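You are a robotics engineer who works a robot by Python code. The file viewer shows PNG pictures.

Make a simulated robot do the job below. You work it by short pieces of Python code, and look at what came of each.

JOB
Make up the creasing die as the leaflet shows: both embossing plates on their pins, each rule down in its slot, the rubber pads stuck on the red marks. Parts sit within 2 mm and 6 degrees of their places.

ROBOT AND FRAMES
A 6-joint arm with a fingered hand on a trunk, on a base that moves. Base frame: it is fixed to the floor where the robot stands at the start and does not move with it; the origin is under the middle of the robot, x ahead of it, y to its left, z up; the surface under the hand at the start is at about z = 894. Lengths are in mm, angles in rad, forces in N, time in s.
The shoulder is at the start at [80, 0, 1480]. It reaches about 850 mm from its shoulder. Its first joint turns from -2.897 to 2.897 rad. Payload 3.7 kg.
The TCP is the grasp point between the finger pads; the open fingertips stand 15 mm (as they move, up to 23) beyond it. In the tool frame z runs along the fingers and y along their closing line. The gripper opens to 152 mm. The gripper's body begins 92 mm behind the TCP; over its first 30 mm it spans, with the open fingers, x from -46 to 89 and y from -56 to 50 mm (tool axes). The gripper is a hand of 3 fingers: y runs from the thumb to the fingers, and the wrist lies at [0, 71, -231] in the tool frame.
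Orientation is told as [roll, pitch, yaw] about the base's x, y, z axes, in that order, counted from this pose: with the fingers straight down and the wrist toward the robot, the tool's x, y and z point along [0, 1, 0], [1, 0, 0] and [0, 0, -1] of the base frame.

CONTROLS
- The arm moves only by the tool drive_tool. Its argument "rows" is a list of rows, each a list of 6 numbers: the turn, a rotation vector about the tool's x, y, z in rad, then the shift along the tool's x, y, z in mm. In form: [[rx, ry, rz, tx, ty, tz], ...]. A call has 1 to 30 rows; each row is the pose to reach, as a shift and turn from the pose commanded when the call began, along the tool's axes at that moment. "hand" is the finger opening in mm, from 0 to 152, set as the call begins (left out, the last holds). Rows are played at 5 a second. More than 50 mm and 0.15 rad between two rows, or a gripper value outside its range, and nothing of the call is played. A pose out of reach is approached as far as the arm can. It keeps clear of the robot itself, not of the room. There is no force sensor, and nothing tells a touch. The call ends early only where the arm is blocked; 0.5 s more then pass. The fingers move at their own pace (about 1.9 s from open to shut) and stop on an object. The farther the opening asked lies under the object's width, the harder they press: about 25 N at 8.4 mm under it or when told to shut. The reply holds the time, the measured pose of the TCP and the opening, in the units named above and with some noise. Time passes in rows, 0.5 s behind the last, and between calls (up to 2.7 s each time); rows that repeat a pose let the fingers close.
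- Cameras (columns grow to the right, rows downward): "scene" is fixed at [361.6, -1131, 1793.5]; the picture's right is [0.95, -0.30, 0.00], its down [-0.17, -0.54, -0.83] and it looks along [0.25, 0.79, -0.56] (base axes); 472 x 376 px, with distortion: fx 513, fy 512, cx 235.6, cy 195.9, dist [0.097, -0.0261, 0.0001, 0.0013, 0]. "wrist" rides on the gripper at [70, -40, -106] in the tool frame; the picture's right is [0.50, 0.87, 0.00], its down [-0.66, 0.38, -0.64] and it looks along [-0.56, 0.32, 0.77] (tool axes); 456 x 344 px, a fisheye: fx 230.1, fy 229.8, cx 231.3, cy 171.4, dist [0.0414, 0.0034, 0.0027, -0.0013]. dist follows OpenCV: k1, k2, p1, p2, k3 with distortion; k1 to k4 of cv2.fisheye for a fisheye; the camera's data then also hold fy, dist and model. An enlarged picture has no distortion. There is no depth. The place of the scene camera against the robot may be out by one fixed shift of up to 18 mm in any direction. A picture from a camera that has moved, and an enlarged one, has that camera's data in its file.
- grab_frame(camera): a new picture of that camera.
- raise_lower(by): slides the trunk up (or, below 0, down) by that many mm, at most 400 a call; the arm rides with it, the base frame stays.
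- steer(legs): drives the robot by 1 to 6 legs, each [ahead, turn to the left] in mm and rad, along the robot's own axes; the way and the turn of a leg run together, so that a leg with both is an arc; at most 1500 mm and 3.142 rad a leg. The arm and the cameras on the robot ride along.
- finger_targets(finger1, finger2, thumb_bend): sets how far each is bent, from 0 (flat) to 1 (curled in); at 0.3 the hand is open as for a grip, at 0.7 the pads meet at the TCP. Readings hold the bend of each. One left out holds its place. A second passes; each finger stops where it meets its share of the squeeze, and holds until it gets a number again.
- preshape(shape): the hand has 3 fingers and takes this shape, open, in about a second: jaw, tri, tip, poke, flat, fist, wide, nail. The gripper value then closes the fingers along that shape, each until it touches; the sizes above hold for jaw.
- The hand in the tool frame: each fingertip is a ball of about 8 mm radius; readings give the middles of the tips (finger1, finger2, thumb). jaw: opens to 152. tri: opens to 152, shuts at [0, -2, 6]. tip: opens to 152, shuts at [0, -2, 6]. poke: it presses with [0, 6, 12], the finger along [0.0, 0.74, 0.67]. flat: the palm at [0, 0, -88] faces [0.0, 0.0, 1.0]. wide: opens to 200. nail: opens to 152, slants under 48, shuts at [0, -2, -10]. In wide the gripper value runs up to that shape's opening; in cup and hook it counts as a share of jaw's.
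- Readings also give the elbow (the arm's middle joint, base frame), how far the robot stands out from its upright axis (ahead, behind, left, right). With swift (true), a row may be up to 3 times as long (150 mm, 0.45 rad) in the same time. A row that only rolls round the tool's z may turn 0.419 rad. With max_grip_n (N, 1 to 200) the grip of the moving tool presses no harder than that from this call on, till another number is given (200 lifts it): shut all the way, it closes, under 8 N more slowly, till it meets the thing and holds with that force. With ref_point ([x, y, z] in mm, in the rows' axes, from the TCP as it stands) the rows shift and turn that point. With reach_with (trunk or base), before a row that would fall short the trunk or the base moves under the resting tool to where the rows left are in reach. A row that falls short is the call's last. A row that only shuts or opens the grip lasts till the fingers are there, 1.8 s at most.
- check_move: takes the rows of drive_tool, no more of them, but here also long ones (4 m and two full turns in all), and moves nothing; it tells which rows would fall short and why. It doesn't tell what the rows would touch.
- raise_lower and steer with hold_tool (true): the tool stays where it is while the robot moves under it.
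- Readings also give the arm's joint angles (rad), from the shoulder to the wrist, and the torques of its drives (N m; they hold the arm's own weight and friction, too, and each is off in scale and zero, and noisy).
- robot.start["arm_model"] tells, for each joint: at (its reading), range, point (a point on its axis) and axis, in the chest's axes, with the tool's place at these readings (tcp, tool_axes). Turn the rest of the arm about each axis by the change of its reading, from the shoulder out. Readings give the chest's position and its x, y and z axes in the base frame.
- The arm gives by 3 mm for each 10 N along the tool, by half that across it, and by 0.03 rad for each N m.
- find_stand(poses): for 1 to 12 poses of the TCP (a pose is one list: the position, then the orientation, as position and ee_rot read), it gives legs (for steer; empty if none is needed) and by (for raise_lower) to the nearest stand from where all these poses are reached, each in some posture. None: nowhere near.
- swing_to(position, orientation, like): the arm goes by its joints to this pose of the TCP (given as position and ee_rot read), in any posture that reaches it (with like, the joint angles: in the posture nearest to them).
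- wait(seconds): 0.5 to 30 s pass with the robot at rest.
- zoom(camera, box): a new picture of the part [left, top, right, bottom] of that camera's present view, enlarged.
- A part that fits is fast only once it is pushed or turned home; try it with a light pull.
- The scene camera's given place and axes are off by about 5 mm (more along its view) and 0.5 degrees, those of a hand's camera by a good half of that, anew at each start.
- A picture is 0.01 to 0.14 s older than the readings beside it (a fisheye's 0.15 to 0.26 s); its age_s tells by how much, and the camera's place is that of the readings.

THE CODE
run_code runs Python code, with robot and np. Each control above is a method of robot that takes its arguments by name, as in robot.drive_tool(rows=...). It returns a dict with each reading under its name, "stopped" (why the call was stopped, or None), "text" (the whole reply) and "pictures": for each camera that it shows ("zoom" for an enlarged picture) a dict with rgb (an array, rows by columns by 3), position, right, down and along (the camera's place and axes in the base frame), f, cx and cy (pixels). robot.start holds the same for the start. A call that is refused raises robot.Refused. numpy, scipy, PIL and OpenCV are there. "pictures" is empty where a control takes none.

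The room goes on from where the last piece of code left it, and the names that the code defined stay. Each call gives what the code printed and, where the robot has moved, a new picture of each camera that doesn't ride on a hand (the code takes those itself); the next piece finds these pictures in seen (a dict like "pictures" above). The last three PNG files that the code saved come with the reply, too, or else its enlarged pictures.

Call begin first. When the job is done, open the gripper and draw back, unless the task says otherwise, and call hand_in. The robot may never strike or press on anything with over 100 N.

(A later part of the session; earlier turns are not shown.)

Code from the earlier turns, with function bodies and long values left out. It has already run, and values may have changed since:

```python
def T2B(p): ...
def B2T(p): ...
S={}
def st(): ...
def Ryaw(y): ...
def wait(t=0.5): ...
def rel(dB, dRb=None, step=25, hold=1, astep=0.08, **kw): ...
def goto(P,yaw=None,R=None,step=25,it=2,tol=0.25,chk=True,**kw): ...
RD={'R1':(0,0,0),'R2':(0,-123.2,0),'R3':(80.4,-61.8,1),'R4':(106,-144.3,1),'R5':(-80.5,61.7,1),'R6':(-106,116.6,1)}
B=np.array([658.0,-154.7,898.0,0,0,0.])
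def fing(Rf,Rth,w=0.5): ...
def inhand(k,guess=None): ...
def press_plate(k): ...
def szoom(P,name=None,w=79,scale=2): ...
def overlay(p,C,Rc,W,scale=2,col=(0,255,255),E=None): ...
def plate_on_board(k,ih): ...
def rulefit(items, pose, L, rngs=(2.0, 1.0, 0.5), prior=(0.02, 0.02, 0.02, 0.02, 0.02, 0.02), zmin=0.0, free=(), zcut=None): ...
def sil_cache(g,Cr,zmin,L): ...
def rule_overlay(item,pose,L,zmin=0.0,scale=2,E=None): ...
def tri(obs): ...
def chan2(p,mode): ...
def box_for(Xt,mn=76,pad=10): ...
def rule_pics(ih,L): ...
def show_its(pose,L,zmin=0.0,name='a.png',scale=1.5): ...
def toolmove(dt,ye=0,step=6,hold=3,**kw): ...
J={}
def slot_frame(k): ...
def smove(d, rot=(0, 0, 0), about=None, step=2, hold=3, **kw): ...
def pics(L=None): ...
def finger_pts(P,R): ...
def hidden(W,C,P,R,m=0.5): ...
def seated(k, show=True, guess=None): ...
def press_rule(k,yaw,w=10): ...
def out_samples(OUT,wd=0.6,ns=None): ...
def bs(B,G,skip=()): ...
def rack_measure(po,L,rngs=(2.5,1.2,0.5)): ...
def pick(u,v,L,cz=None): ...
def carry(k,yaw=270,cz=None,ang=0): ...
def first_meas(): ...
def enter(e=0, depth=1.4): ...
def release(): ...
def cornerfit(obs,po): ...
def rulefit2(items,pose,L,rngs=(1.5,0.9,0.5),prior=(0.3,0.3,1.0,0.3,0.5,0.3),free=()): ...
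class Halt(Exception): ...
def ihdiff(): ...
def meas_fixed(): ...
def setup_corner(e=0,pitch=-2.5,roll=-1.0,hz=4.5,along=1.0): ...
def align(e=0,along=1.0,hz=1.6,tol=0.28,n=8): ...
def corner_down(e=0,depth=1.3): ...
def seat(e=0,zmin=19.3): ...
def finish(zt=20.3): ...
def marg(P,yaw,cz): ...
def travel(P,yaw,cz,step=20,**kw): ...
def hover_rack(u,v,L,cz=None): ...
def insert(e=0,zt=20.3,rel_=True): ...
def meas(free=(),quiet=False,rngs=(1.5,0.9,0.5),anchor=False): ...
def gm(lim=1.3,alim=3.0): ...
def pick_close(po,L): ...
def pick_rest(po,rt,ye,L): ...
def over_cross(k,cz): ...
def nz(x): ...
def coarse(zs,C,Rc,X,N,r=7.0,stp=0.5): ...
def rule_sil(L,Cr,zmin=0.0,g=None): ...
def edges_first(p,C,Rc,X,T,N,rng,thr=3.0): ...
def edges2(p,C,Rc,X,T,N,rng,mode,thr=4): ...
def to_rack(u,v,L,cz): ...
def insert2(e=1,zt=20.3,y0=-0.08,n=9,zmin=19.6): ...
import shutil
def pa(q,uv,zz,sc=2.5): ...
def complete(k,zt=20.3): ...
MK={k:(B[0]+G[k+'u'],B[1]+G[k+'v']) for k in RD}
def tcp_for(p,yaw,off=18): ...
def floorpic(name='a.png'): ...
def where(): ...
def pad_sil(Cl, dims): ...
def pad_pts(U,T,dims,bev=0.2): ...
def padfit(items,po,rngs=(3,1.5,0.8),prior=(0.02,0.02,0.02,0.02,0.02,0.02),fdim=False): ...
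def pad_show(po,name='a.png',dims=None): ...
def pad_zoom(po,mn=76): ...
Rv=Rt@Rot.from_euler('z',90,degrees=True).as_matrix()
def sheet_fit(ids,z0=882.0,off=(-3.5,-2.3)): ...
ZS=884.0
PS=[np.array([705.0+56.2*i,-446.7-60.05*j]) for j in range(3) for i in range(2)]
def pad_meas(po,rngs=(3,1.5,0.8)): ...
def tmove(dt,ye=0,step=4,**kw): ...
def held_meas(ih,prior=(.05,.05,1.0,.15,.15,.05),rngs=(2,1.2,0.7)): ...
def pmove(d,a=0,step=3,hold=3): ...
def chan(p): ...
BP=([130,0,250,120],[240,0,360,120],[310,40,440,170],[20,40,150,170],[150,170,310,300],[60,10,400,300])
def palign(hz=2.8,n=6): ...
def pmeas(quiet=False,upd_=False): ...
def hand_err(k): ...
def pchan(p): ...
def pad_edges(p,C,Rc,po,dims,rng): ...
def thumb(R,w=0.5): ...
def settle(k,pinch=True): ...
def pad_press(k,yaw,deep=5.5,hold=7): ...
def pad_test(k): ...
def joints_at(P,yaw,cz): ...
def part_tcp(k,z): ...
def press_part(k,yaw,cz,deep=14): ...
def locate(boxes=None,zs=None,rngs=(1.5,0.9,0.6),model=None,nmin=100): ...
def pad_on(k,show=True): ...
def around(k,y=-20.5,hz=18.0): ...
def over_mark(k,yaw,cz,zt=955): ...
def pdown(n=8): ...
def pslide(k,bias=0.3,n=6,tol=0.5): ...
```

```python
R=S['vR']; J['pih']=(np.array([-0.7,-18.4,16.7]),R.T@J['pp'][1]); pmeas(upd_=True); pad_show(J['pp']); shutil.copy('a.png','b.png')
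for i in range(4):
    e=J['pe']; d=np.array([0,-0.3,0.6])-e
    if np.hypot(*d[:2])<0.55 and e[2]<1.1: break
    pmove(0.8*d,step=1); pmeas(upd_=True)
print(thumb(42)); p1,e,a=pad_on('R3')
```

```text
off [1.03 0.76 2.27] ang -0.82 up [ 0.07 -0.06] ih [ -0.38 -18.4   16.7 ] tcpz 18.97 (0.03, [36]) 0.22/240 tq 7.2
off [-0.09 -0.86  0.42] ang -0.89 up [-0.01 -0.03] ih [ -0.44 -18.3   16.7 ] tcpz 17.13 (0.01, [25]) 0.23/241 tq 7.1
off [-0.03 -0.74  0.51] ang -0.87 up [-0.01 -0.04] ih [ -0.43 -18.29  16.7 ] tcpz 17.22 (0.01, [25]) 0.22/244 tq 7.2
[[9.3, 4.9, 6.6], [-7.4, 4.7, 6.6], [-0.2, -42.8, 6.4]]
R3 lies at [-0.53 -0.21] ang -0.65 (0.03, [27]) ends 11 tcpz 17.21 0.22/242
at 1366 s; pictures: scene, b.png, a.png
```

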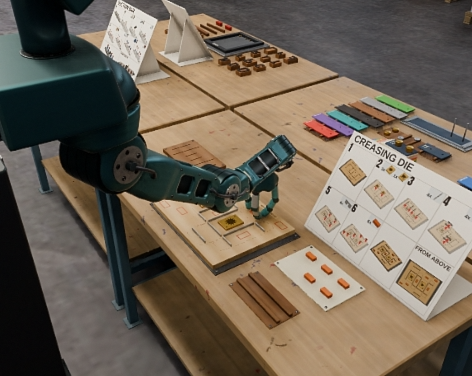

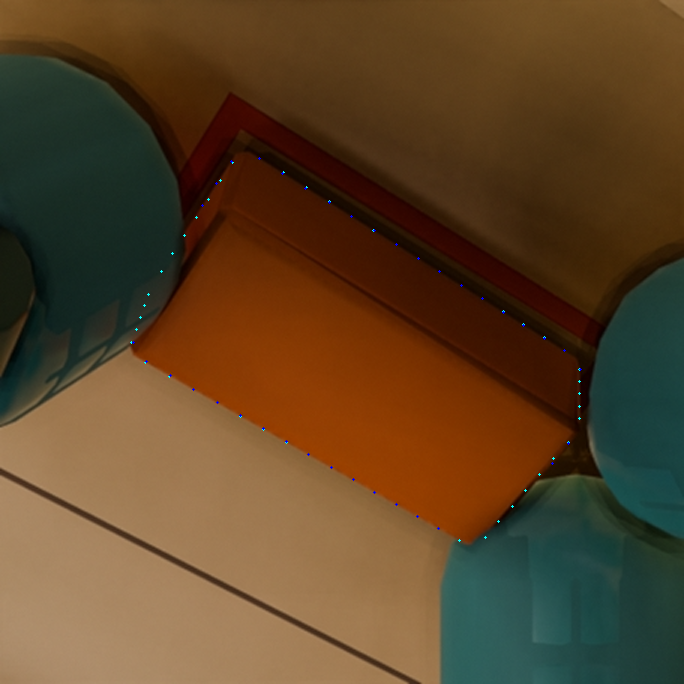

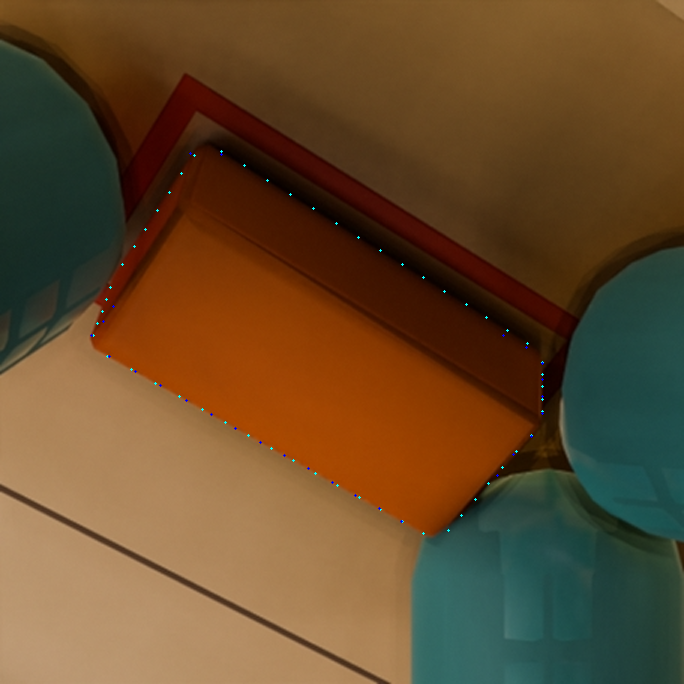

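```python
def letgo(k):
    thumb(47); tmove([0,2.0,-0.6],step=1); rel([0,0,3],step=1.5,hold=0); rel([0,0,16],step=4,hold=3); return pad_on(k)
p1,e,a=letgo('R3')
if np.hypot(*e[:2])<0.95: p1,e,a=pad_press('R3',270,deep=17,hold=16)
```

```text
R3 lies at [-0.53 -0.07] ang -0.64 (0.05, [40]) ends 19 tcpz 36.81 0.19/283
press: from [-0.19 -0.01 29.58] to [-0.04 -0.52 26.63] [0.34 0.24] tq [0.05, 20.31, 1.24, 7.61, 0.8, 0.19, -0.1] [0.24, 5.6, 1.2, -1.3, -0.94, 0.73, -0.79] None [[5.1, 2.3, 7.6], [-5.0, 2.5, 5.6], [0.2, -6.6, 6.5]]
R3 lies at [-0.55 -0.06] ang -0.56 (0.06, [48]) ends 19 tcpz 37.41 0.24/325
at 1383 s; pictures: scene, b.png, a.png
```

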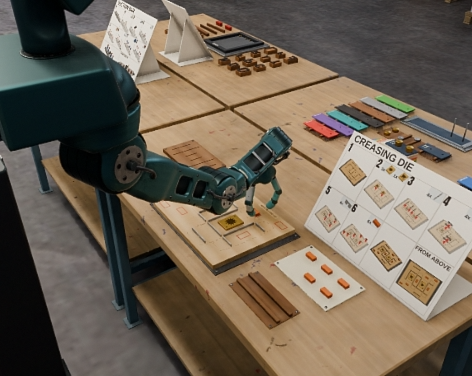

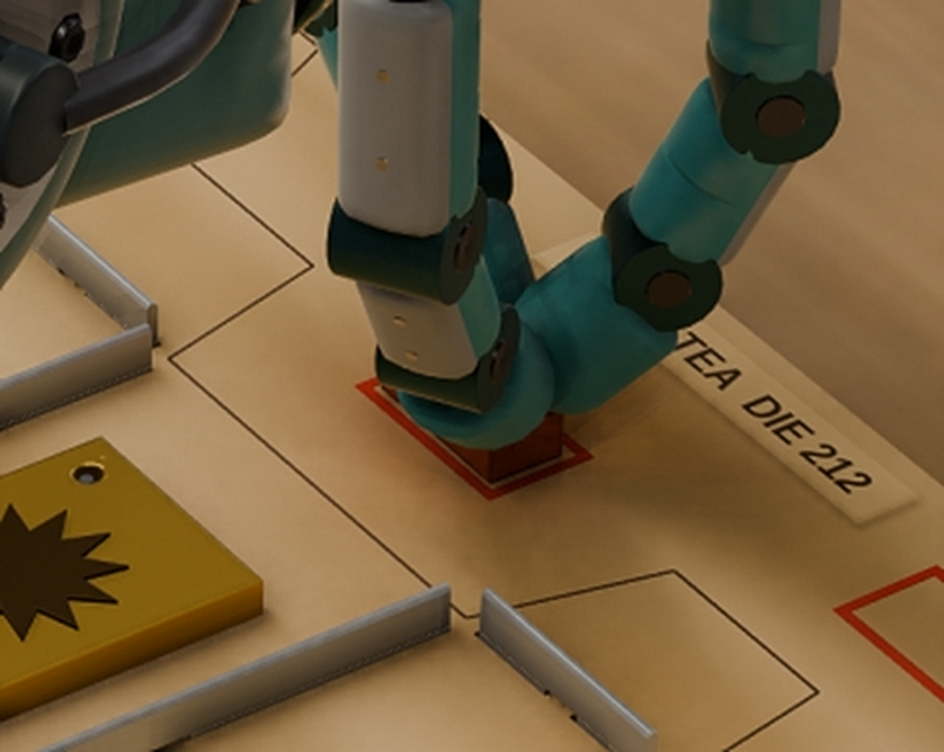

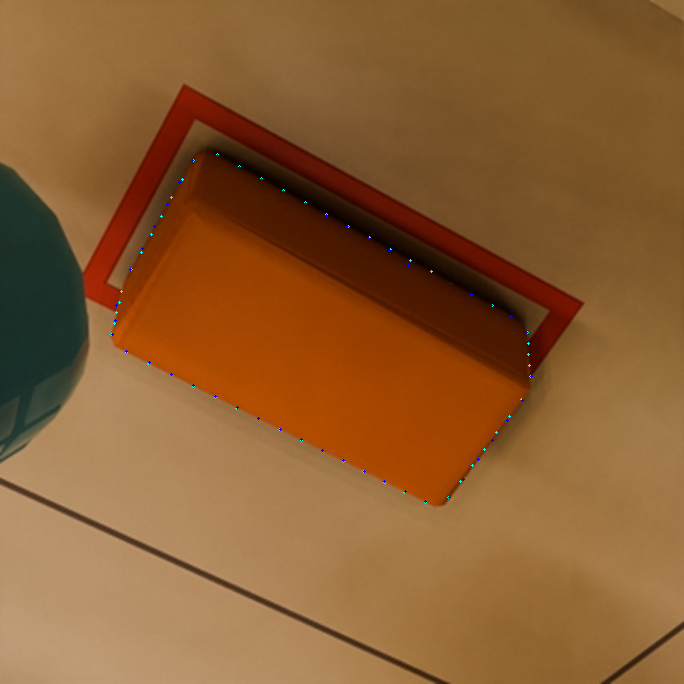

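```python
def pad_pick(i,yaw,cz,Rf=10,Rth=37):
    if B2T(S['P'])[2]<960: rel([0,0,965-B2T(S['P'])[2]],step=10)
    p=tcp_for(PS[i],yaw,21); travel([p[0],p[1],962],yaw,cz,step=15,max_grip_n=14); fing(Rf,48,1.0); goto([p[0],p[1],935],yaw,it=1,step=10,max_grip_n=4); wait(0.5); st()
    po=(T2B([*PS[i],ZS]),Rv); po,t,ye=pad_meas(po,rngs=(4,3,1.5,0.8)); W=np.array([0.3,-20.3,18.0]); assert np.abs((t-W)[:2]).max()<6
    tmove(t-W-[0,0,14],ye if abs(ye)>0.6 else 0); po,t,ye=pad_meas(po); assert np.abs((t-W)[:2]).max()<3
    tmove(t-W-[0,0,1.2],0,step=3)
    for j in range(3):
        po,t,ye=pad_meas(po); d=t-W; assert np.abs(d).max()<4
        if abs(d[2])<0.7 and abs(d[0])<0.9 and abs(d[1])<1.3: break
        tmove(0.75*d,0,step=1)
    ih=(np.array([0.3,-17.5,t[2]]),S['vR'].T@po[1]); print(thumb(Rth,1.0))
    rel([0,0,4],step=1,hold=1); rel([0,0,14],step=4,hold=3)
    po,J['pih']=held_meas(ih,prior=(.05,.05,3.0,1,.5,.05),rngs=(2.5,2,1.2,0.7)); pad_show(po); szoom(B2T(po[0]),'b.png',w=60)
for i in (1,2,3): print(i,[round(float(min(marg([*tcp_for(PS[i],270,21)[:2],z],270,c) for z in (900,962))),2) for c in (1340,1380,1405,1430,1474)])
for k in ('R4','R5','R6'): print(k,[round(float(min(marg([*tcp_for(MK[k],270,18)[:2],z],270,c) for z in (905,962))),2) for c in (1340,1380,1405,1430,1474)])
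```

```text
1 [0.06, 0.15, 0.21, 0.25, -9.0]
2 [-0.13, -0.04, 0.02, 0.08, 0.2]
3 [0.01, 0.1, 0.17, 0.03, -9.0]
R4 [0.26, 0.36, 0.3, -0.01, -9.0]
R5 [0.36, 0.47, 0.54, 0.61, 0.68]
R6 [0.43, 0.48, 0.52, 0.55, 0.49]
at 1383 s; pictures: none, as the robot has not moved
```

```python
pad_pick(1,270,1405)
```

```text
tips [[9.4, 4.9, 6.1], [-9.0, 4.1, 5.8], [-0.4, -48.7, 5.8]] [0.69, 0.69, 0.49]
T [ 764.52 -467.8   935.4 ] rp [0.006, -0.006] yawT 269.87 q [ 0.09  0.73  0.94  0.7  -1.71  1.55] cz 1407.8 w 38.9 t 1392.7
pad [ 760.71 -444.36  883.96    0.     -0.     90.  ] (0.05, [50]) in tool [ -2.4  -22.75  51.39] yaw err -0.03 tilt [ 0.08 -0.23]
pad [ 761.61 -444.68  884.02    0.     -0.     90.02] (0.06, [50]) in tool [  0.98 -20.06  33.03] yaw err -0.06 tilt [ 0.17 -0.21]
pad [ 760.47 -445.66  884.01    0.     -0.     89.96] (0.06, [50]) in tool [ -1.09 -20.98  19.35] yaw err 0.05 tilt [ 0.17 -0.28]
pad [ 761.4  -446.71  883.96    0.     -0.     89.87] (0.08, [50]) in tool [ -0.12 -20.44  17.9 ] yaw err 0.02 tilt [ 0.27 -0.28]
[[9.4, 4.9, 6.1], [-9.0, 4.1, 5.8], [-0.2, -38.7, 6.6]]
held [ 761.36 -447.84  899.83    0.2     0.13   88.53] (0.08, [34]) in tool [ -0.28 -17.28  17.91]
at 1402 s; pictures: scene, a.png, b.png
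```

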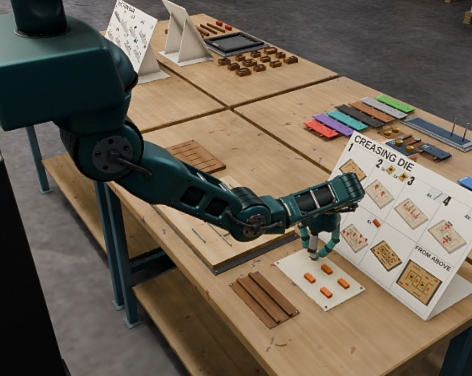

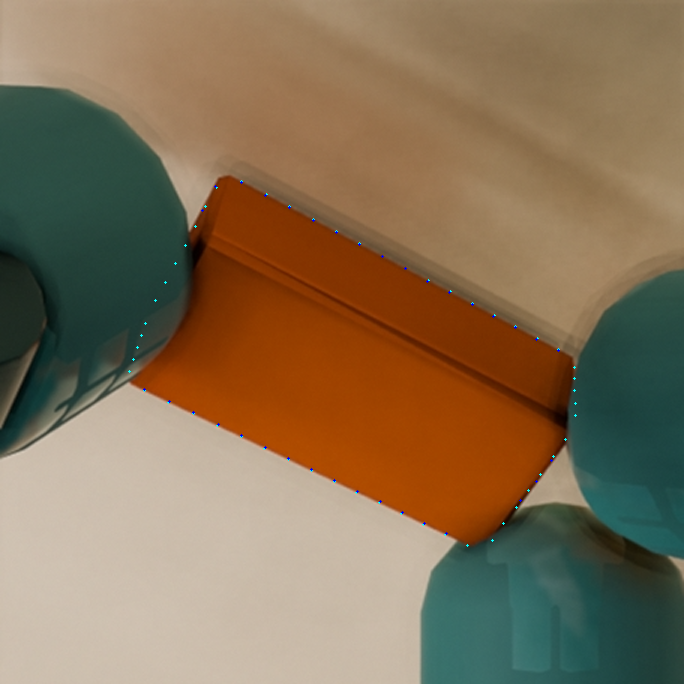

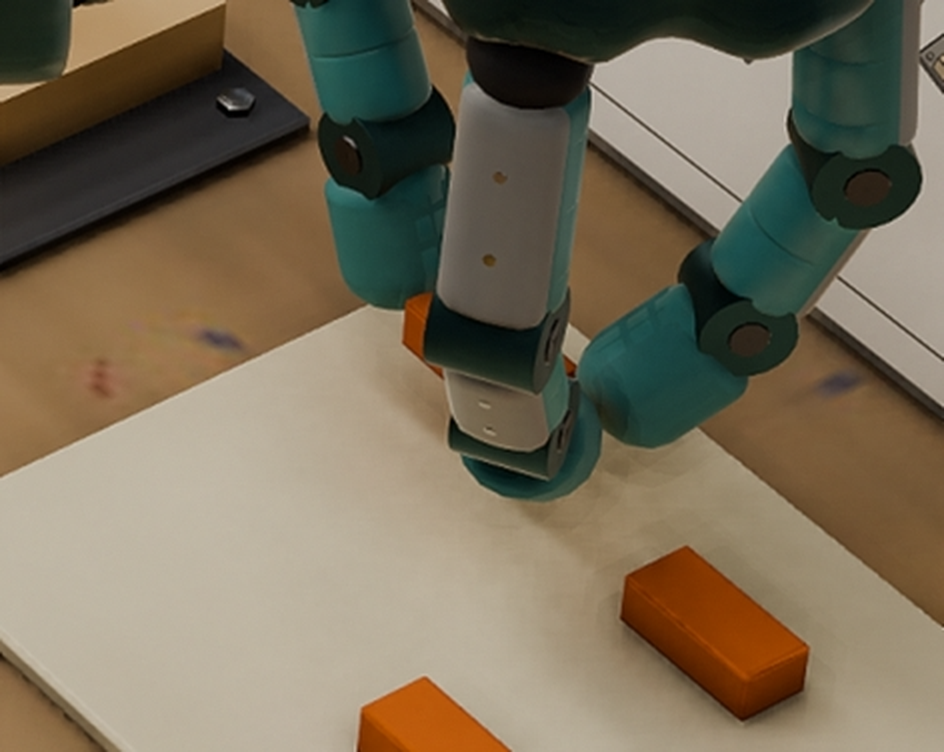

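```python
def setdown(k,n=12,hz=0.45):
    e,a=pmeas(upd_=True)
    for i in range(n):
        b=np.clip(0.8*(18.5+J['pih'][0][1]),0,2.5)*B2T(S['vR'][:,1]); d=np.array([b[0],b[1],hz])-e; off=np.hypot(*d[:2])
        if off>7 or abs(a)>9: raise Halt('too far off')
        if off<0.5+0.025*i and e[2]<1.0 and abs(a)<2: return True
        if e[2]>5: d[2]+=2.2
        elif off>1.6: d[2]=max(d[2],2.0-e[2])
        elif e[2]<1.0: d[2]=0 if e[2]>0.0 else 0.5
        g=1.0 if np.abs(d).max()>3 else 0.75
        pmove(d*[g,g,1 if abs(d[2])>3 else 0.85],-a if abs(a)>1.2 else 0,step=3 if abs(d[2])>3 else 1); e,a=pmeas(upd_=True)
    return False
over_mark('R4',270,1380,zt=960); ok=setdown('R4'); print(ok); pad_show(J['pp']); shutil.copy('a.png','b.png')
if ok: print(thumb(42)); p1,e,a=pad_on('R4')
```

```text
T [ 771.39 -324.55  932.1 ] rp [0.006, -0.002] yawT 271.31 q [-0.18  0.79  0.91  0.69 -1.57  1.76] cz 1380.8 w 29.3 t 1409.2
off [-0.44 -1.99 16.67] ang 0.07 up [ 0.08 -0.18] ih [ -0.21 -17.3   17.92] tcpz 34.63 (0.05, [35]) 0.17/253 tq 6.9
off [0.3  0.48 2.17] ang 0.07 up [ 0.1  -0.22] ih [ -0.27 -17.31  17.92] tcpz 20.13 (0.03, [35]) 0.15/193 tq 7.4
off [ 0.1  -0.07  1.06] ang -0.07 up [ 0.08 -0.23] ih [ -0.22 -17.34  17.92] tcpz 19.01 (0.02, [34]) 0.15/188 tq 6.8
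off [-0.51 -0.83 -0.24] ang -0.06 up [ 0.08 -0.27] ih [ -0.24 -17.43  17.92] tcpz 17.71 (0.03, [34]) 0.12/185 tq 7.2
True
[[9.4, 4.9, 6.1], [-9.0, 4.1, 5.8], [0.7, -42.9, 6.1]]
R4 lies at [-0.62  1.11] ang -1.20 (0.07, [46]) ends 16 tcpz 17.82 0.17/186
at 1414 s; pictures: scene, b.png, a.png
```

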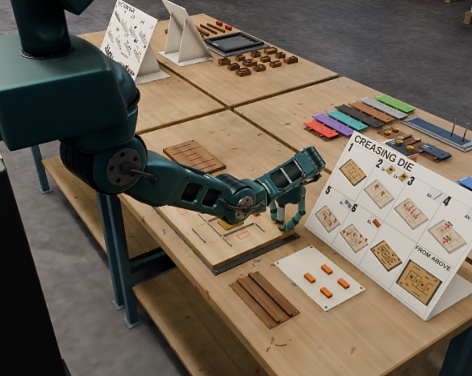

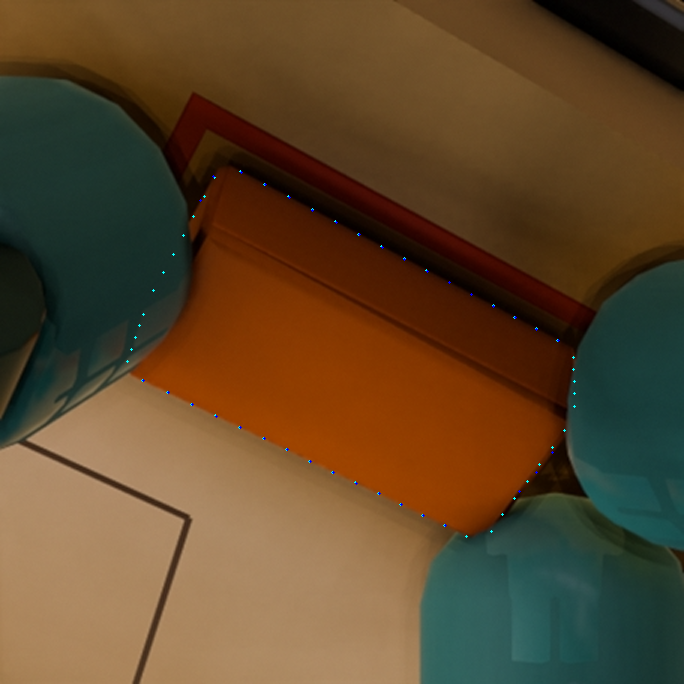

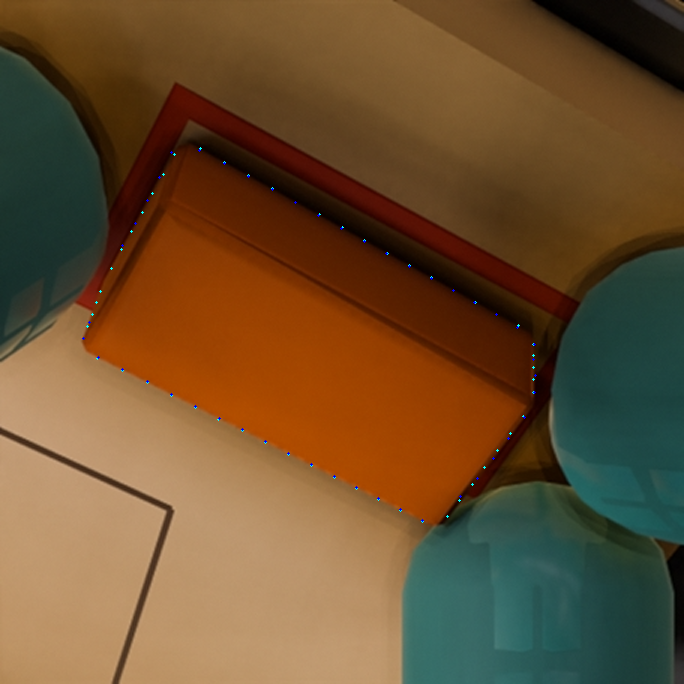

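```python
def refine(k,tol=0.7,n=3):
    p1,e,a=pad_on(k)
    for i in range(n):
        if np.hypot(*e[:2])<tol and abs(a)<2.5: break
        assert np.hypot(*e[:2])<5
        t=S['vR'].T@(p1[0]-S['vP']); tgt=B2T(S['vP'])-[e[0],e[1],0]; tgt[2]=B[2]+18.0; print('  in tool',t,thumb(-t[1]+20.3))
        for j in range(4):
            d=tgt-B2T(S['vP'])
            if np.hypot(*d[:2])<0.4+0.05*j and d[2]>-0.8: break
            if abs(d[2])<0.6: d[2]=0
            J['pp']=p1; pmove(0.85*d,-0.8*a if (abs(a)>2.0 and j==0) else 0,step=1); locate(BP,nmin=80)
        thumb(43); p1,e,a=pad_on(k)
    return p1,e,a
p1,e,a=refine('R4')
if np.hypot(*e[:2])<0.9:
    p1,e,a=letgo('R4')
    if np.hypot(*e[:2])<0.95: p1,e,a=pad_press('R4',270,deep=17,hold=16)
```

```text
R4 lies at [-0.63  1.12] ang -1.22 (0.08, [47]) ends 17 tcpz 17.82 0.17/189
  in tool [ -0.34 -19.32  17.78] [[9.4, 4.9, 6.1], [-9.0, 4.1, 5.8], [0.1, -41.4, 6.4]]
R4 lies at [-0.58 -0.59] ang -1.58 (0.08, [46]) ends 16 tcpz 17.61 0.16/184
  in tool [ -0.72 -18.95  17.57] [[9.4, 4.9, 6.1], [-9.0, 4.1, 5.8], [0.0, -41.0, 6.9]]
R4 lies at [-0.5  -0.03] ang -1.84 (0.07, [47]) ends 17 tcpz 18.37 0.16/193
R4 lies at [-0.51 -0.05] ang -1.84 (0.06, [49]) ends 19 tcpz 37.35 0.19/239
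press: from [-0.2  -0.24 29.77] to [ 0.16 -1.09 26.55] [0.73 0.12] tq [0.29, 20.55, 1.4, 7.51, 0.86, 0.08, 0.0] [-0.92, 3.5, 1.18, -2.13, -0.95, 1.18, -0.94] None [[4.7, 2.9, 8.0], [-5.3, 3.0, 5.6], [-0.7, -6.7, 6.4]]
R4 lies at [-0.53 -0.04] ang -1.87 (0.05, [49]) ends 19 tcpz 37.52 0.15/280
at 1442 s; pictures: scene, b.png, a.png
```

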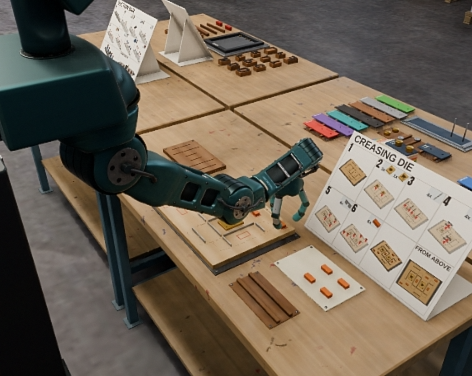

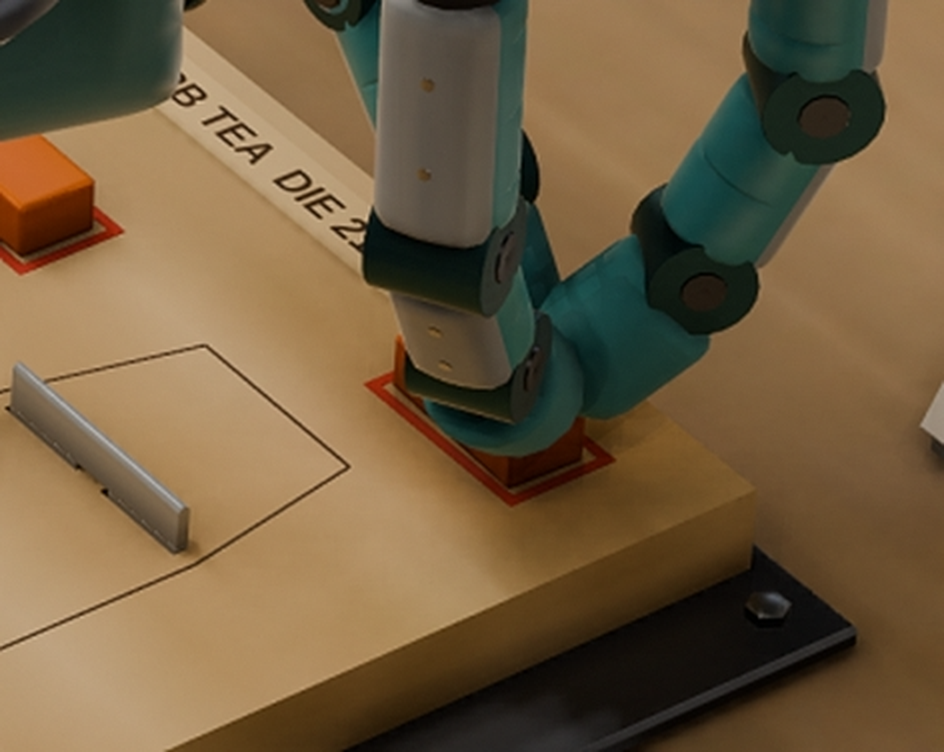

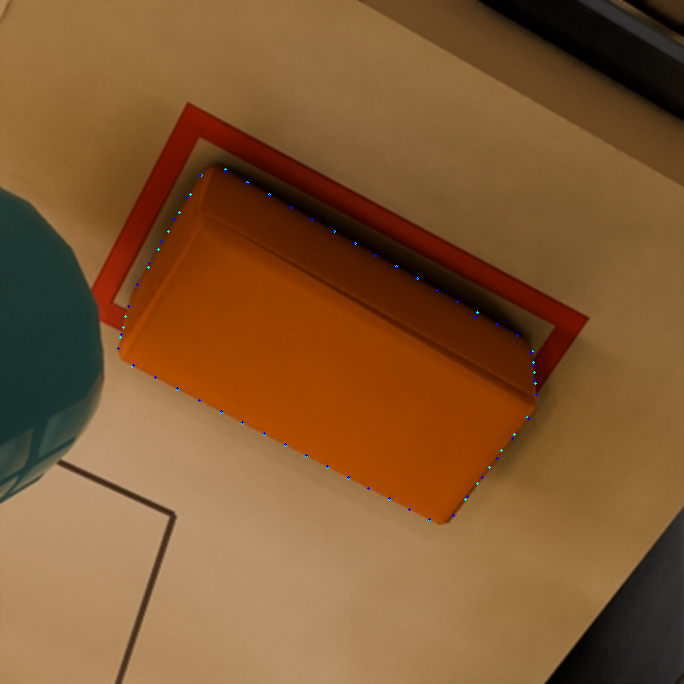

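```python
pad_pick(3,270,1405)
```

```text
tips [[9.2, 5.4, 6.2], [-8.6, 5.1, 6.2], [0.1, -48.8, 6.3]] [0.69, 0.69, 0.49]
T [ 761.95 -529.3   934.2 ] rp [-0.004, 0.004] yawT 269.93 q [ 0.21  0.78  0.86  0.7  -1.76  1.45] cz 1404.0 w 38.7 t 1451.1
pad [ 761.86 -505.06  883.98    0.     -0.     89.97] (0.05, [50]) in tool [ -0.67 -23.86  51.33] yaw err -0.08 tilt [-0.31  0.22]
pad [ 761.36 -505.32  883.92    0.     -0.     89.82] (0.08, [48]) in tool [ -0.91 -20.06  31.94] yaw err 0.05 tilt [-0.26  0.14]
pad [ 760.31 -505.67  883.33    0.     -0.     89.81] (0.07, [48]) in tool [ -0.01 -19.69  19.09] yaw err 0.02 tilt [-0.29  0.07]
pad [ 759.61 -505.83  883.94    0.     -0.     89.86] (0.07, [50]) in tool [  0.32 -19.7   17.76] yaw err 0.01 tilt [-0.3   0.16]
[[9.2, 5.4, 6.2], [-8.6, 5.1, 6.2], [-0.2, -37.8, 5.8]]
held [ 759.53 -507.79  901.82    0.12    0.03   89.71] (0.12, [34]) in tool [  0.13 -17.76  17.78]
at 1460 s; pictures: scene, a.png, b.png
```

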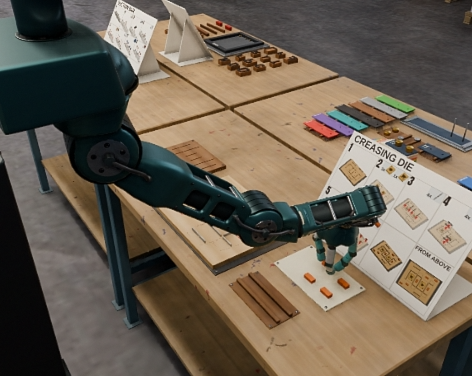

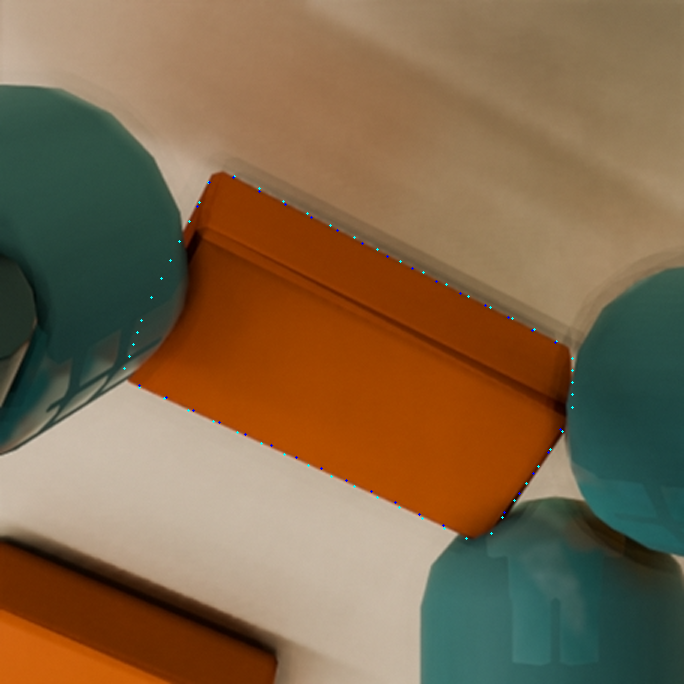

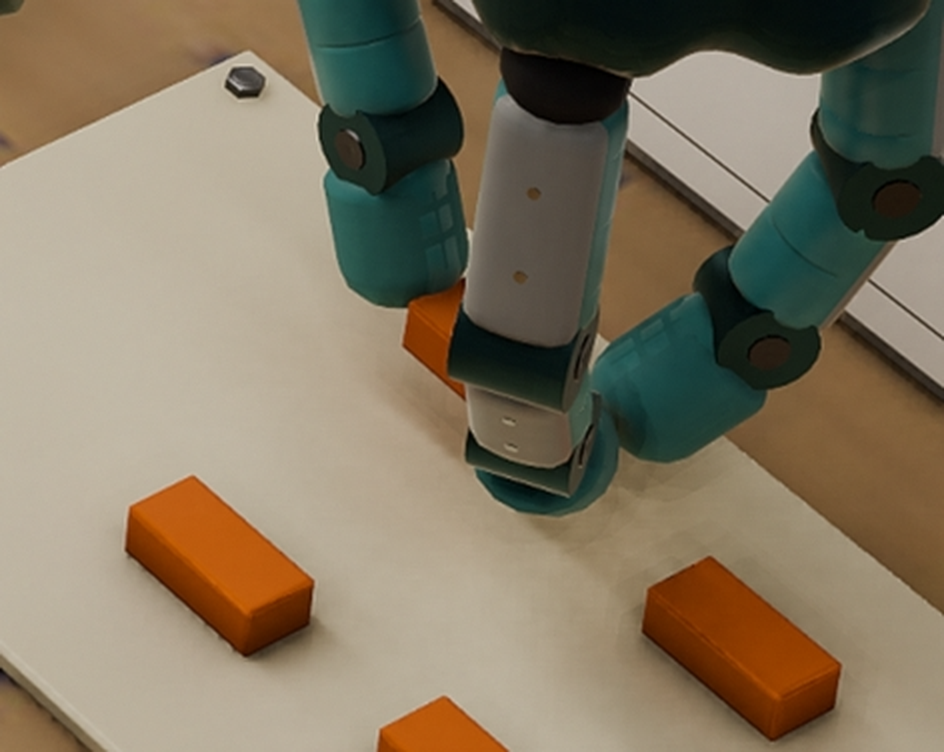

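```python
def setdown(k,n=12,hz=0.45):
    e,a=pmeas(upd_=True)
    for i in range(n):
        b=np.clip(19.0+J['pih'][0][1],0,2.8)*B2T(S['vR'][:,1]); d=np.array([b[0],b[1],hz])-e; off=np.hypot(*d[:2])
        if off>7 or abs(a)>9: raise Halt('too far off')
        if off<0.5+0.025*i and e[2]<1.0 and abs(a)<2: return True
        if e[2]>5: d[2]+=2.2
        elif off>1.6: d[2]=max(d[2],2.0-e[2])
        elif e[2]<1.0: d[2]=0 if e[2]>0.0 else 0.5
        g=1.0 if np.abs(d).max()>3 else 0.75
        pmove(d*[g,g,1 if abs(d[2])>3 else 0.85],-a if abs(a)>1.2 else 0,step=3 if abs(d[2])>3 else 1); e,a=pmeas(upd_=True)
    return False
def place(k,yaw):
    ok=setdown(k); print(ok); pad_show(J['pp'])
    if not ok: return
    print(thumb(43)); p1,e,a=refine(k)
    if np.hypot(*e[:2])<0.9 and abs(a)<3:
        p1,e,a=letgo(k)
        if np.hypot(*e[:2])<0.95: p1,e,a=pad_press(k,yaw,deep=17,hold=16)
over_mark('R6',270,1405,zt=962); place('R6',270)
```

```text
Traceback (most recent call last):
  File "code172", line 5, in over_mark
    travel([p[0],p[1],zt],yaw,cz,step=15); goto([p[0],p[1],931],yaw,it=1,step=8); wait(0.5); st()
    ~~~~~~^^^^^^^^^^^^^^^^^^^^^^^^^^^^^^^
  File "code79", line 7, in travel
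    if abs(cz-c0)<12: return goto(P,yaw,it=1,step=step,**kw)
                             ~~~~^^^^^^^^^^^^^^^^^^^^^^^^^^^
  File "code13", line 15, in goto
    rows=rows_for(dr,dt,step)
  File "code13", line 4, in rows_for
    assert n+hold<=30,(n,dr,dt)
           ^^^^^^^^^^
AssertionError: (35, array([-0.  ,  0.  , -0.01]), array([-214.77, -474.37,    2.78]))
at 1462 s; pictures: scene
```

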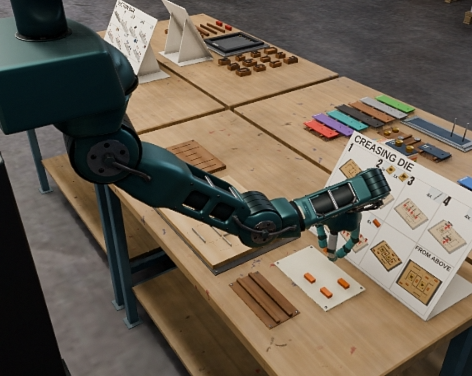

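```python
travel([660,-300,962],270,1405,step=15); over_mark('R6',270,1405,zt=962); place('R6',270)
```

```text
T [548.33 -52.29 929.6 ] rp [0.003, -0.004] yawT 270.39 q [-0.89  0.55  1.27  0.44 -1.28  2.43] cz 1404.0 w 29.3 t 1471.4
off [ 1.08 -4.84 14.33] ang 0.35 up [-0.42  0.34] ih [  0.27 -17.74  17.8 ] tcpz 32.18 (0.08, [34]) 0.19/261 tq 7.8
off [ 0.03 -0.61  2.68] ang 0.26 up [-0.4   0.35] ih [  0.28 -17.79  17.8 ] tcpz 20.55 (0.06, [34]) 0.21/198 tq 8.4
off [-0.57 -1.43  0.62] ang 0.21 up [-0.39  0.3 ] ih [  0.26 -17.75  17.81] tcpz 18.49 (0.06, [34]) 0.19/189 tq 8.3
off [-0.53 -1.37  0.79] ang 0.18 up [-0.36  0.27] ih [  0.27 -17.79  17.82] tcpz 18.67 (0.06, [34]) 0.23/188 tq 7.5
True
[[9.2, 4.8, 6.0], [-8.6, 5.1, 6.2], [0.5, -45.0, 7.4]]
R6 lies at [-0.65 -0.3 ] ang -0.37 (0.06, [41]) ends 18 tcpz 18.65 0.23/200
  in tool [  0.15 -18.91  18.58] [[9.2, 4.8, 6.0], [-8.6, 5.1, 6.2], [0.0, -40.9, 6.6]]
R6 lies at [0.03 0.08] ang -0.29 (0.07, [47]) ends 17 tcpz 18.34 0.19/184
R6 lies at [0.09 0.04] ang -0.55 (0.05, [37]) ends 19 tcpz 38.00 0.18/254
press: from [-0.45 -0.56 30.27] to [-0.37 -0.51 26.86] [0.3 0.4] tq [-0.04, 18.96, 1.32, 7.51, 0.58, 0.47, -0.04] [-0.03, 3.65, 1.15, -2.59, -0.87, 0.85, -0.86] None [[4.8, 3.3, 6.3], [-5.2, 3.3, 7.0], [0.5, -5.8, 5.6]]
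R6 lies at [0.06 0.08] ang -0.18 (0.03, [48]) ends 20 tcpz 38.07 0.14/172
at 1498 s; pictures: scene, b.png, a.png
```

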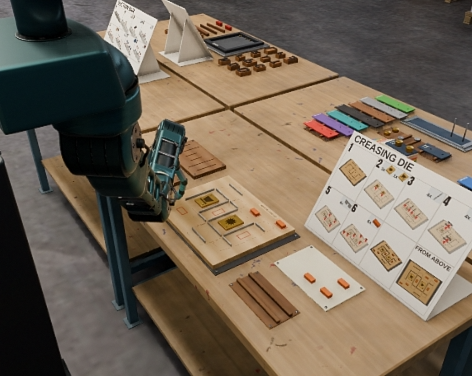

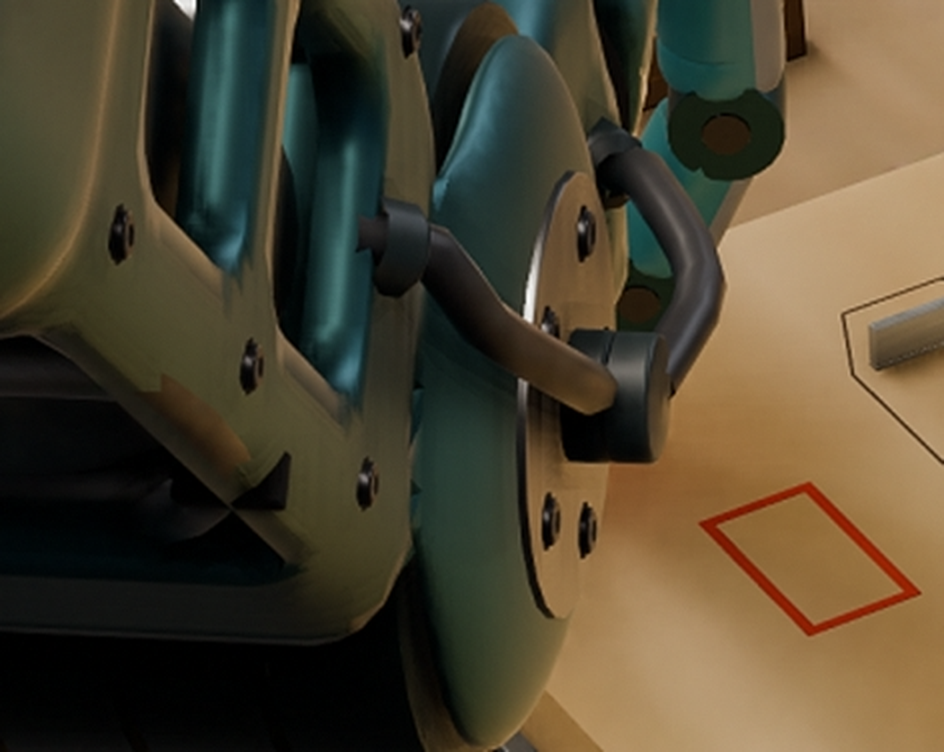

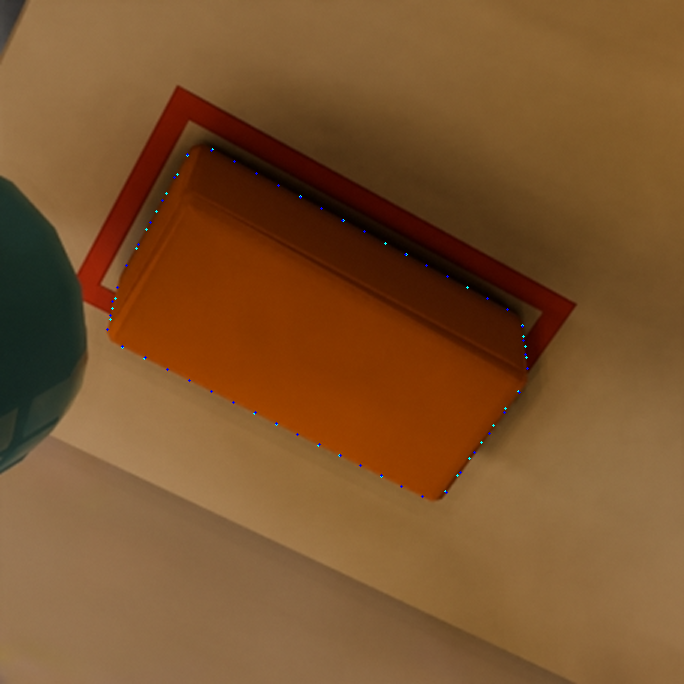

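```python
rel([0,0,965-B2T(S['P'])[2]],step=10); travel([640,-280,965],270,1472,step=15); pad_pick(2,270,1472)
```

```text
tips [[9.4, 5.6, 6.6], [-10.0, 4.2, 5.9], [0.1, -48.0, 5.6]] [0.69, 0.69, 0.49]
T [ 707.05 -527.33  935.1 ] rp [0.0, 0.0] yawT 270.10 q [ 0.24  0.56  1.03  0.68 -1.74  1.39] cz 1469.0 w 38.9 t 1513.2
pad [ 704.26 -504.43  883.94    0.     -0.     89.98] (0.06, [48]) in tool [ -0.96 -23.01  50.51] yaw err 0.08 tilt [-0.15  0.07]
pad [ 705.42 -505.76  884.97    0.     -0.     89.81] (0.05, [54]) in tool [  0.35 -19.46  31.92] yaw err 0.25 tilt [-0.1 -0. ]
pad [ 705.62 -505.36  883.88    0.     -0.     89.99] (0.08, [48]) in tool [  0.87 -20.3   18.63] yaw err 0.16 tilt [-0.18 -0.03]
[[8.9, 3.9, 6.6], [-10.0, 4.2, 5.9], [-0.9, -39.0, 6.3]]
held [ 705.42 -507.3   903.23    0.01   -0.1    90.81] (0.14, [36]) in tool [  0.39 -18.04  18.65]
at 1521 s; pictures: scene, a.png, b.png
```

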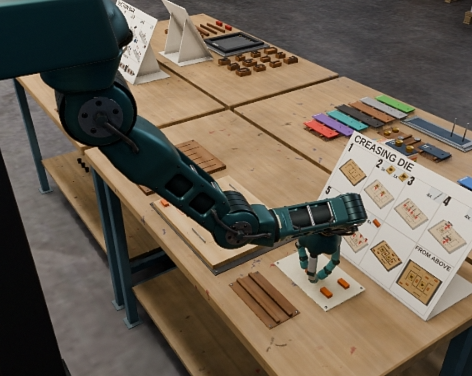

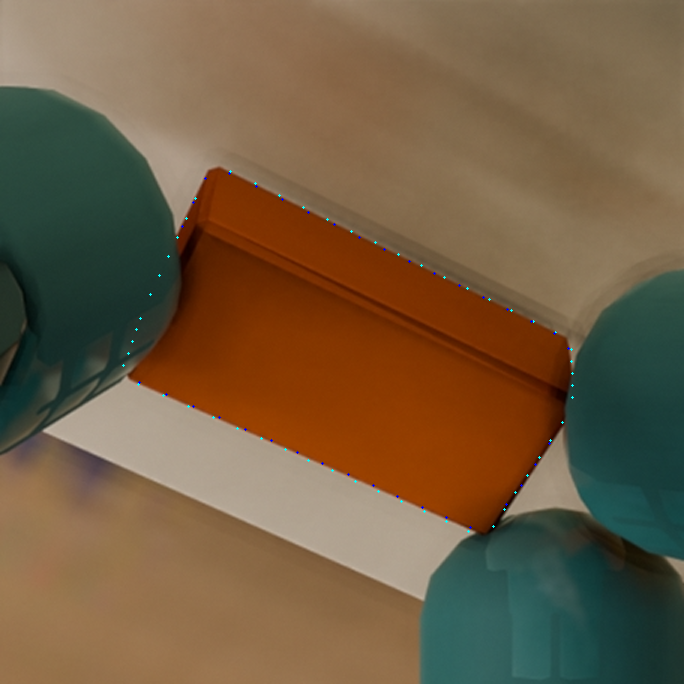

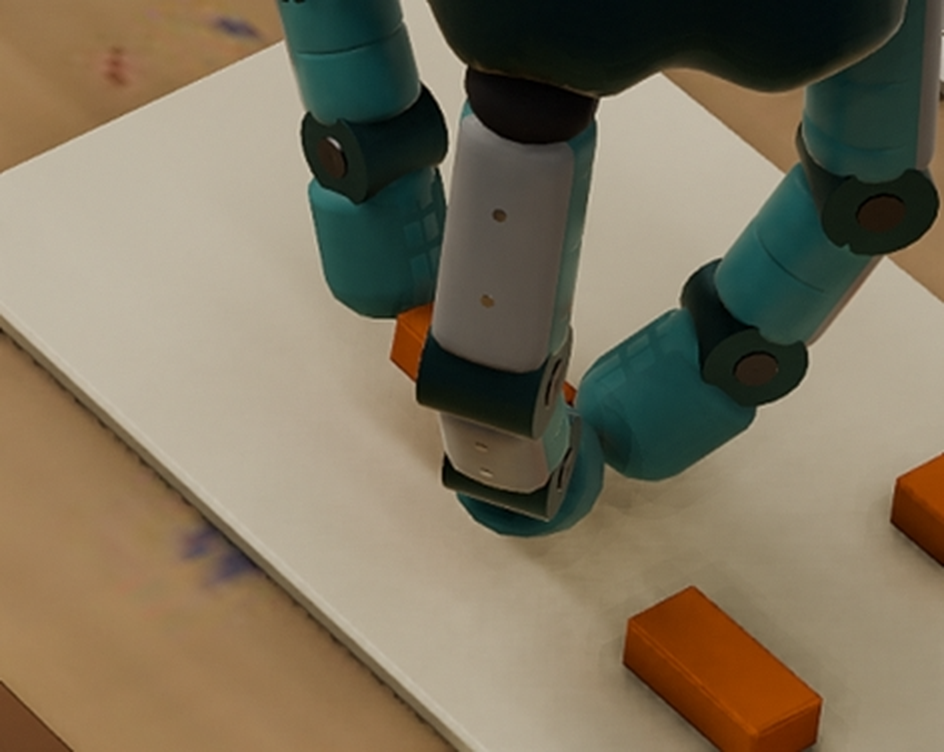

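```python
print(thumb(35.5)); po,J['pih']=held_meas(J['pih'],prior=(.05,.05,3.0,1,.5,.05))
rel([0,0,962-B2T(S['P'])[2]],step=10); travel([640,-320,962],270,1469,step=15); over_mark('R5',270,1469,zt=962); place('R5',270)
```

```text
[[10.0, 6.6, 7.1], [-10.0, 4.2, 5.9], [0.4, -38.0, 7.3]]
held [ 706.25 -508.16  903.27    0.03   -0.08   89.99] (0.14, [33]) in tool [  1.18 -17.2   18.68]
T [ 572.51 -107.63  932.6 ] rp [0.0, 0.0] yawT 270.10 q [-0.76  0.46  1.19  0.53 -1.18  2.24] cz 1469.0 w 29.2 t 1532.8
off [-0.06 -2.1  16.11] ang 0.37 up [-0.02 -0.09] ih [  1.4  -17.22  18.7 ] tcpz 34.80 (0.1, [35]) 0.17/318 tq 7.6
off [-0.23 -1.83  2.23] ang 0.37 up [ 0.03 -0.13] ih [  1.41 -17.15  18.71] tcpz 20.92 (0.07, [35]) 0.17/256 tq 7.7
off [-0.15 -1.53  1.07] ang 0.38 up [ 0.01 -0.15] ih [  1.4  -17.13  18.72] tcpz 19.78 (0.08, [33]) 0.19/258 tq 7.5
off [-0.25 -1.6   0.31] ang 0.12 up [ 0.02 -0.21] ih [  1.31 -17.04  18.72] tcpz 19.01 (0.03, [23]) 0.19/249 tq 7.2
True
[[8.8, 5.3, 6.4], [-10.0, 4.2, 5.9], [-0.1, -45.3, 6.7]]
R5 lies at [-0.4  -1.55] ang 0.25 (0.02, [29]) ends 13 tcpz 19.05 0.18/253
  in tool [  0.99 -17.63  19.06] [[8.7, 4.7, 6.2], [-10.0, 4.2, 5.9], [0.0, -39.8, 7.0]]
R5 lies at [1.21 2.62] ang 1.88 (0.09, [45]) ends 15 tcpz 18.24 0.19/234
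  in tool [  1.67 -19.69  18.25] [[8.4, 5.1, 7.1], [-10.0, 4.2, 5.9], [0.4, -41.0, 7.0]]
R5 lies at [ 0.98 -1.01] ang 5.09 (0.06, [37]) ends 15 tcpz 17.94 0.17/246
  in tool [  2.34 -18.9   17.94] [[8.4, 5.1, 7.1], [-10.0, 4.2, 5.9], [-0.4, -41.5, 7.0]]
R5 lies at [ 0.73 -0.69] ang 5.41 (0.08, [37]) ends 14 tcpz 18.15 0.17/233
at 1554 s; pictures: scene, a.png
```

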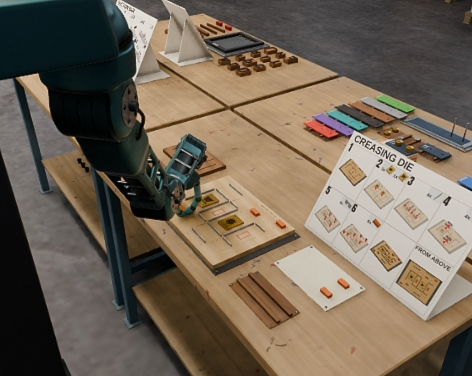

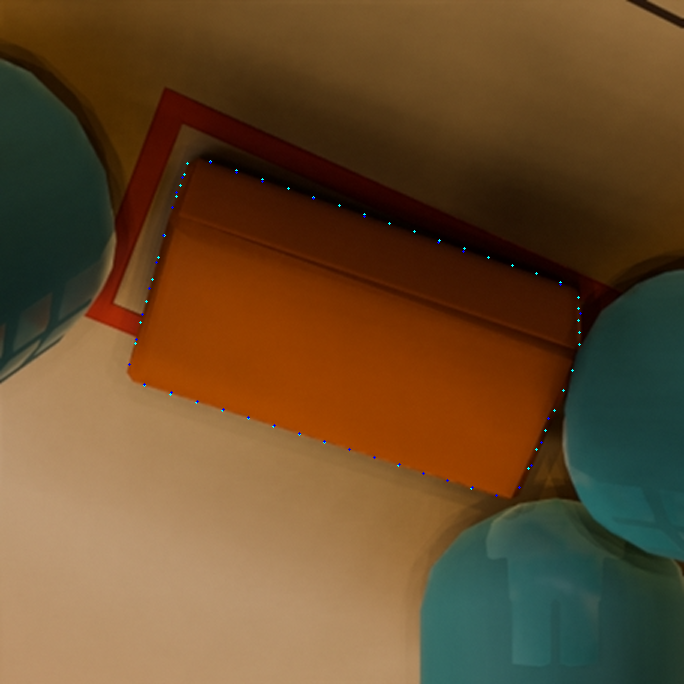

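```python
print(thumb(38)); p1,e,a=pad_on('R5'); R=S['vR']; J['pih']=(R.T@(p1[0]-S['vP']),R.T@p1[1]); print(J['pih'][0])
rel([0,0,2.0],step=1,hold=3); ok=setdown('R5'); print(ok); pad_show(J['pp']); shutil.copy('a.png','b.png')
if ok: print(thumb(43)); p1,e,a=pad_on('R5')
```

```text
[[9.7, 6.1, 6.2], [-10.0, 4.2, 5.9], [-0.5, -39.1, 6.5]]
R5 lies at [ 0.77 -2.47] ang 9.86 (0.02, [25]) ends 11 tcpz 18.19 0.18/228
[  2.84 -17.06  18.18]
off [ 0.55 -2.57  2.05] ang 9.78 up [0.01 0.02] ih [  2.55 -16.76  18.18] tcpz 20.24 (0.02, [39]) 0.17/231 tq 7.5
Traceback (most recent call last):
  File "code186", line 2, in <module>
    rel([0,0,2.0],step=1,hold=3); ok=setdown('R5'); print(ok); pad_show(J['pp']); shutil.copy('a.png','b.png')
                                     ~~~~~~~^^^^^^
  File "code182", line 5, in setdown
    if off>7 or abs(a)>9: raise Halt('too far off')
                          ^^^^^^^^^^^^^^^^^^^^^^^^^
Halt: too far off
at 1556 s; pictures: scene, a.png
```

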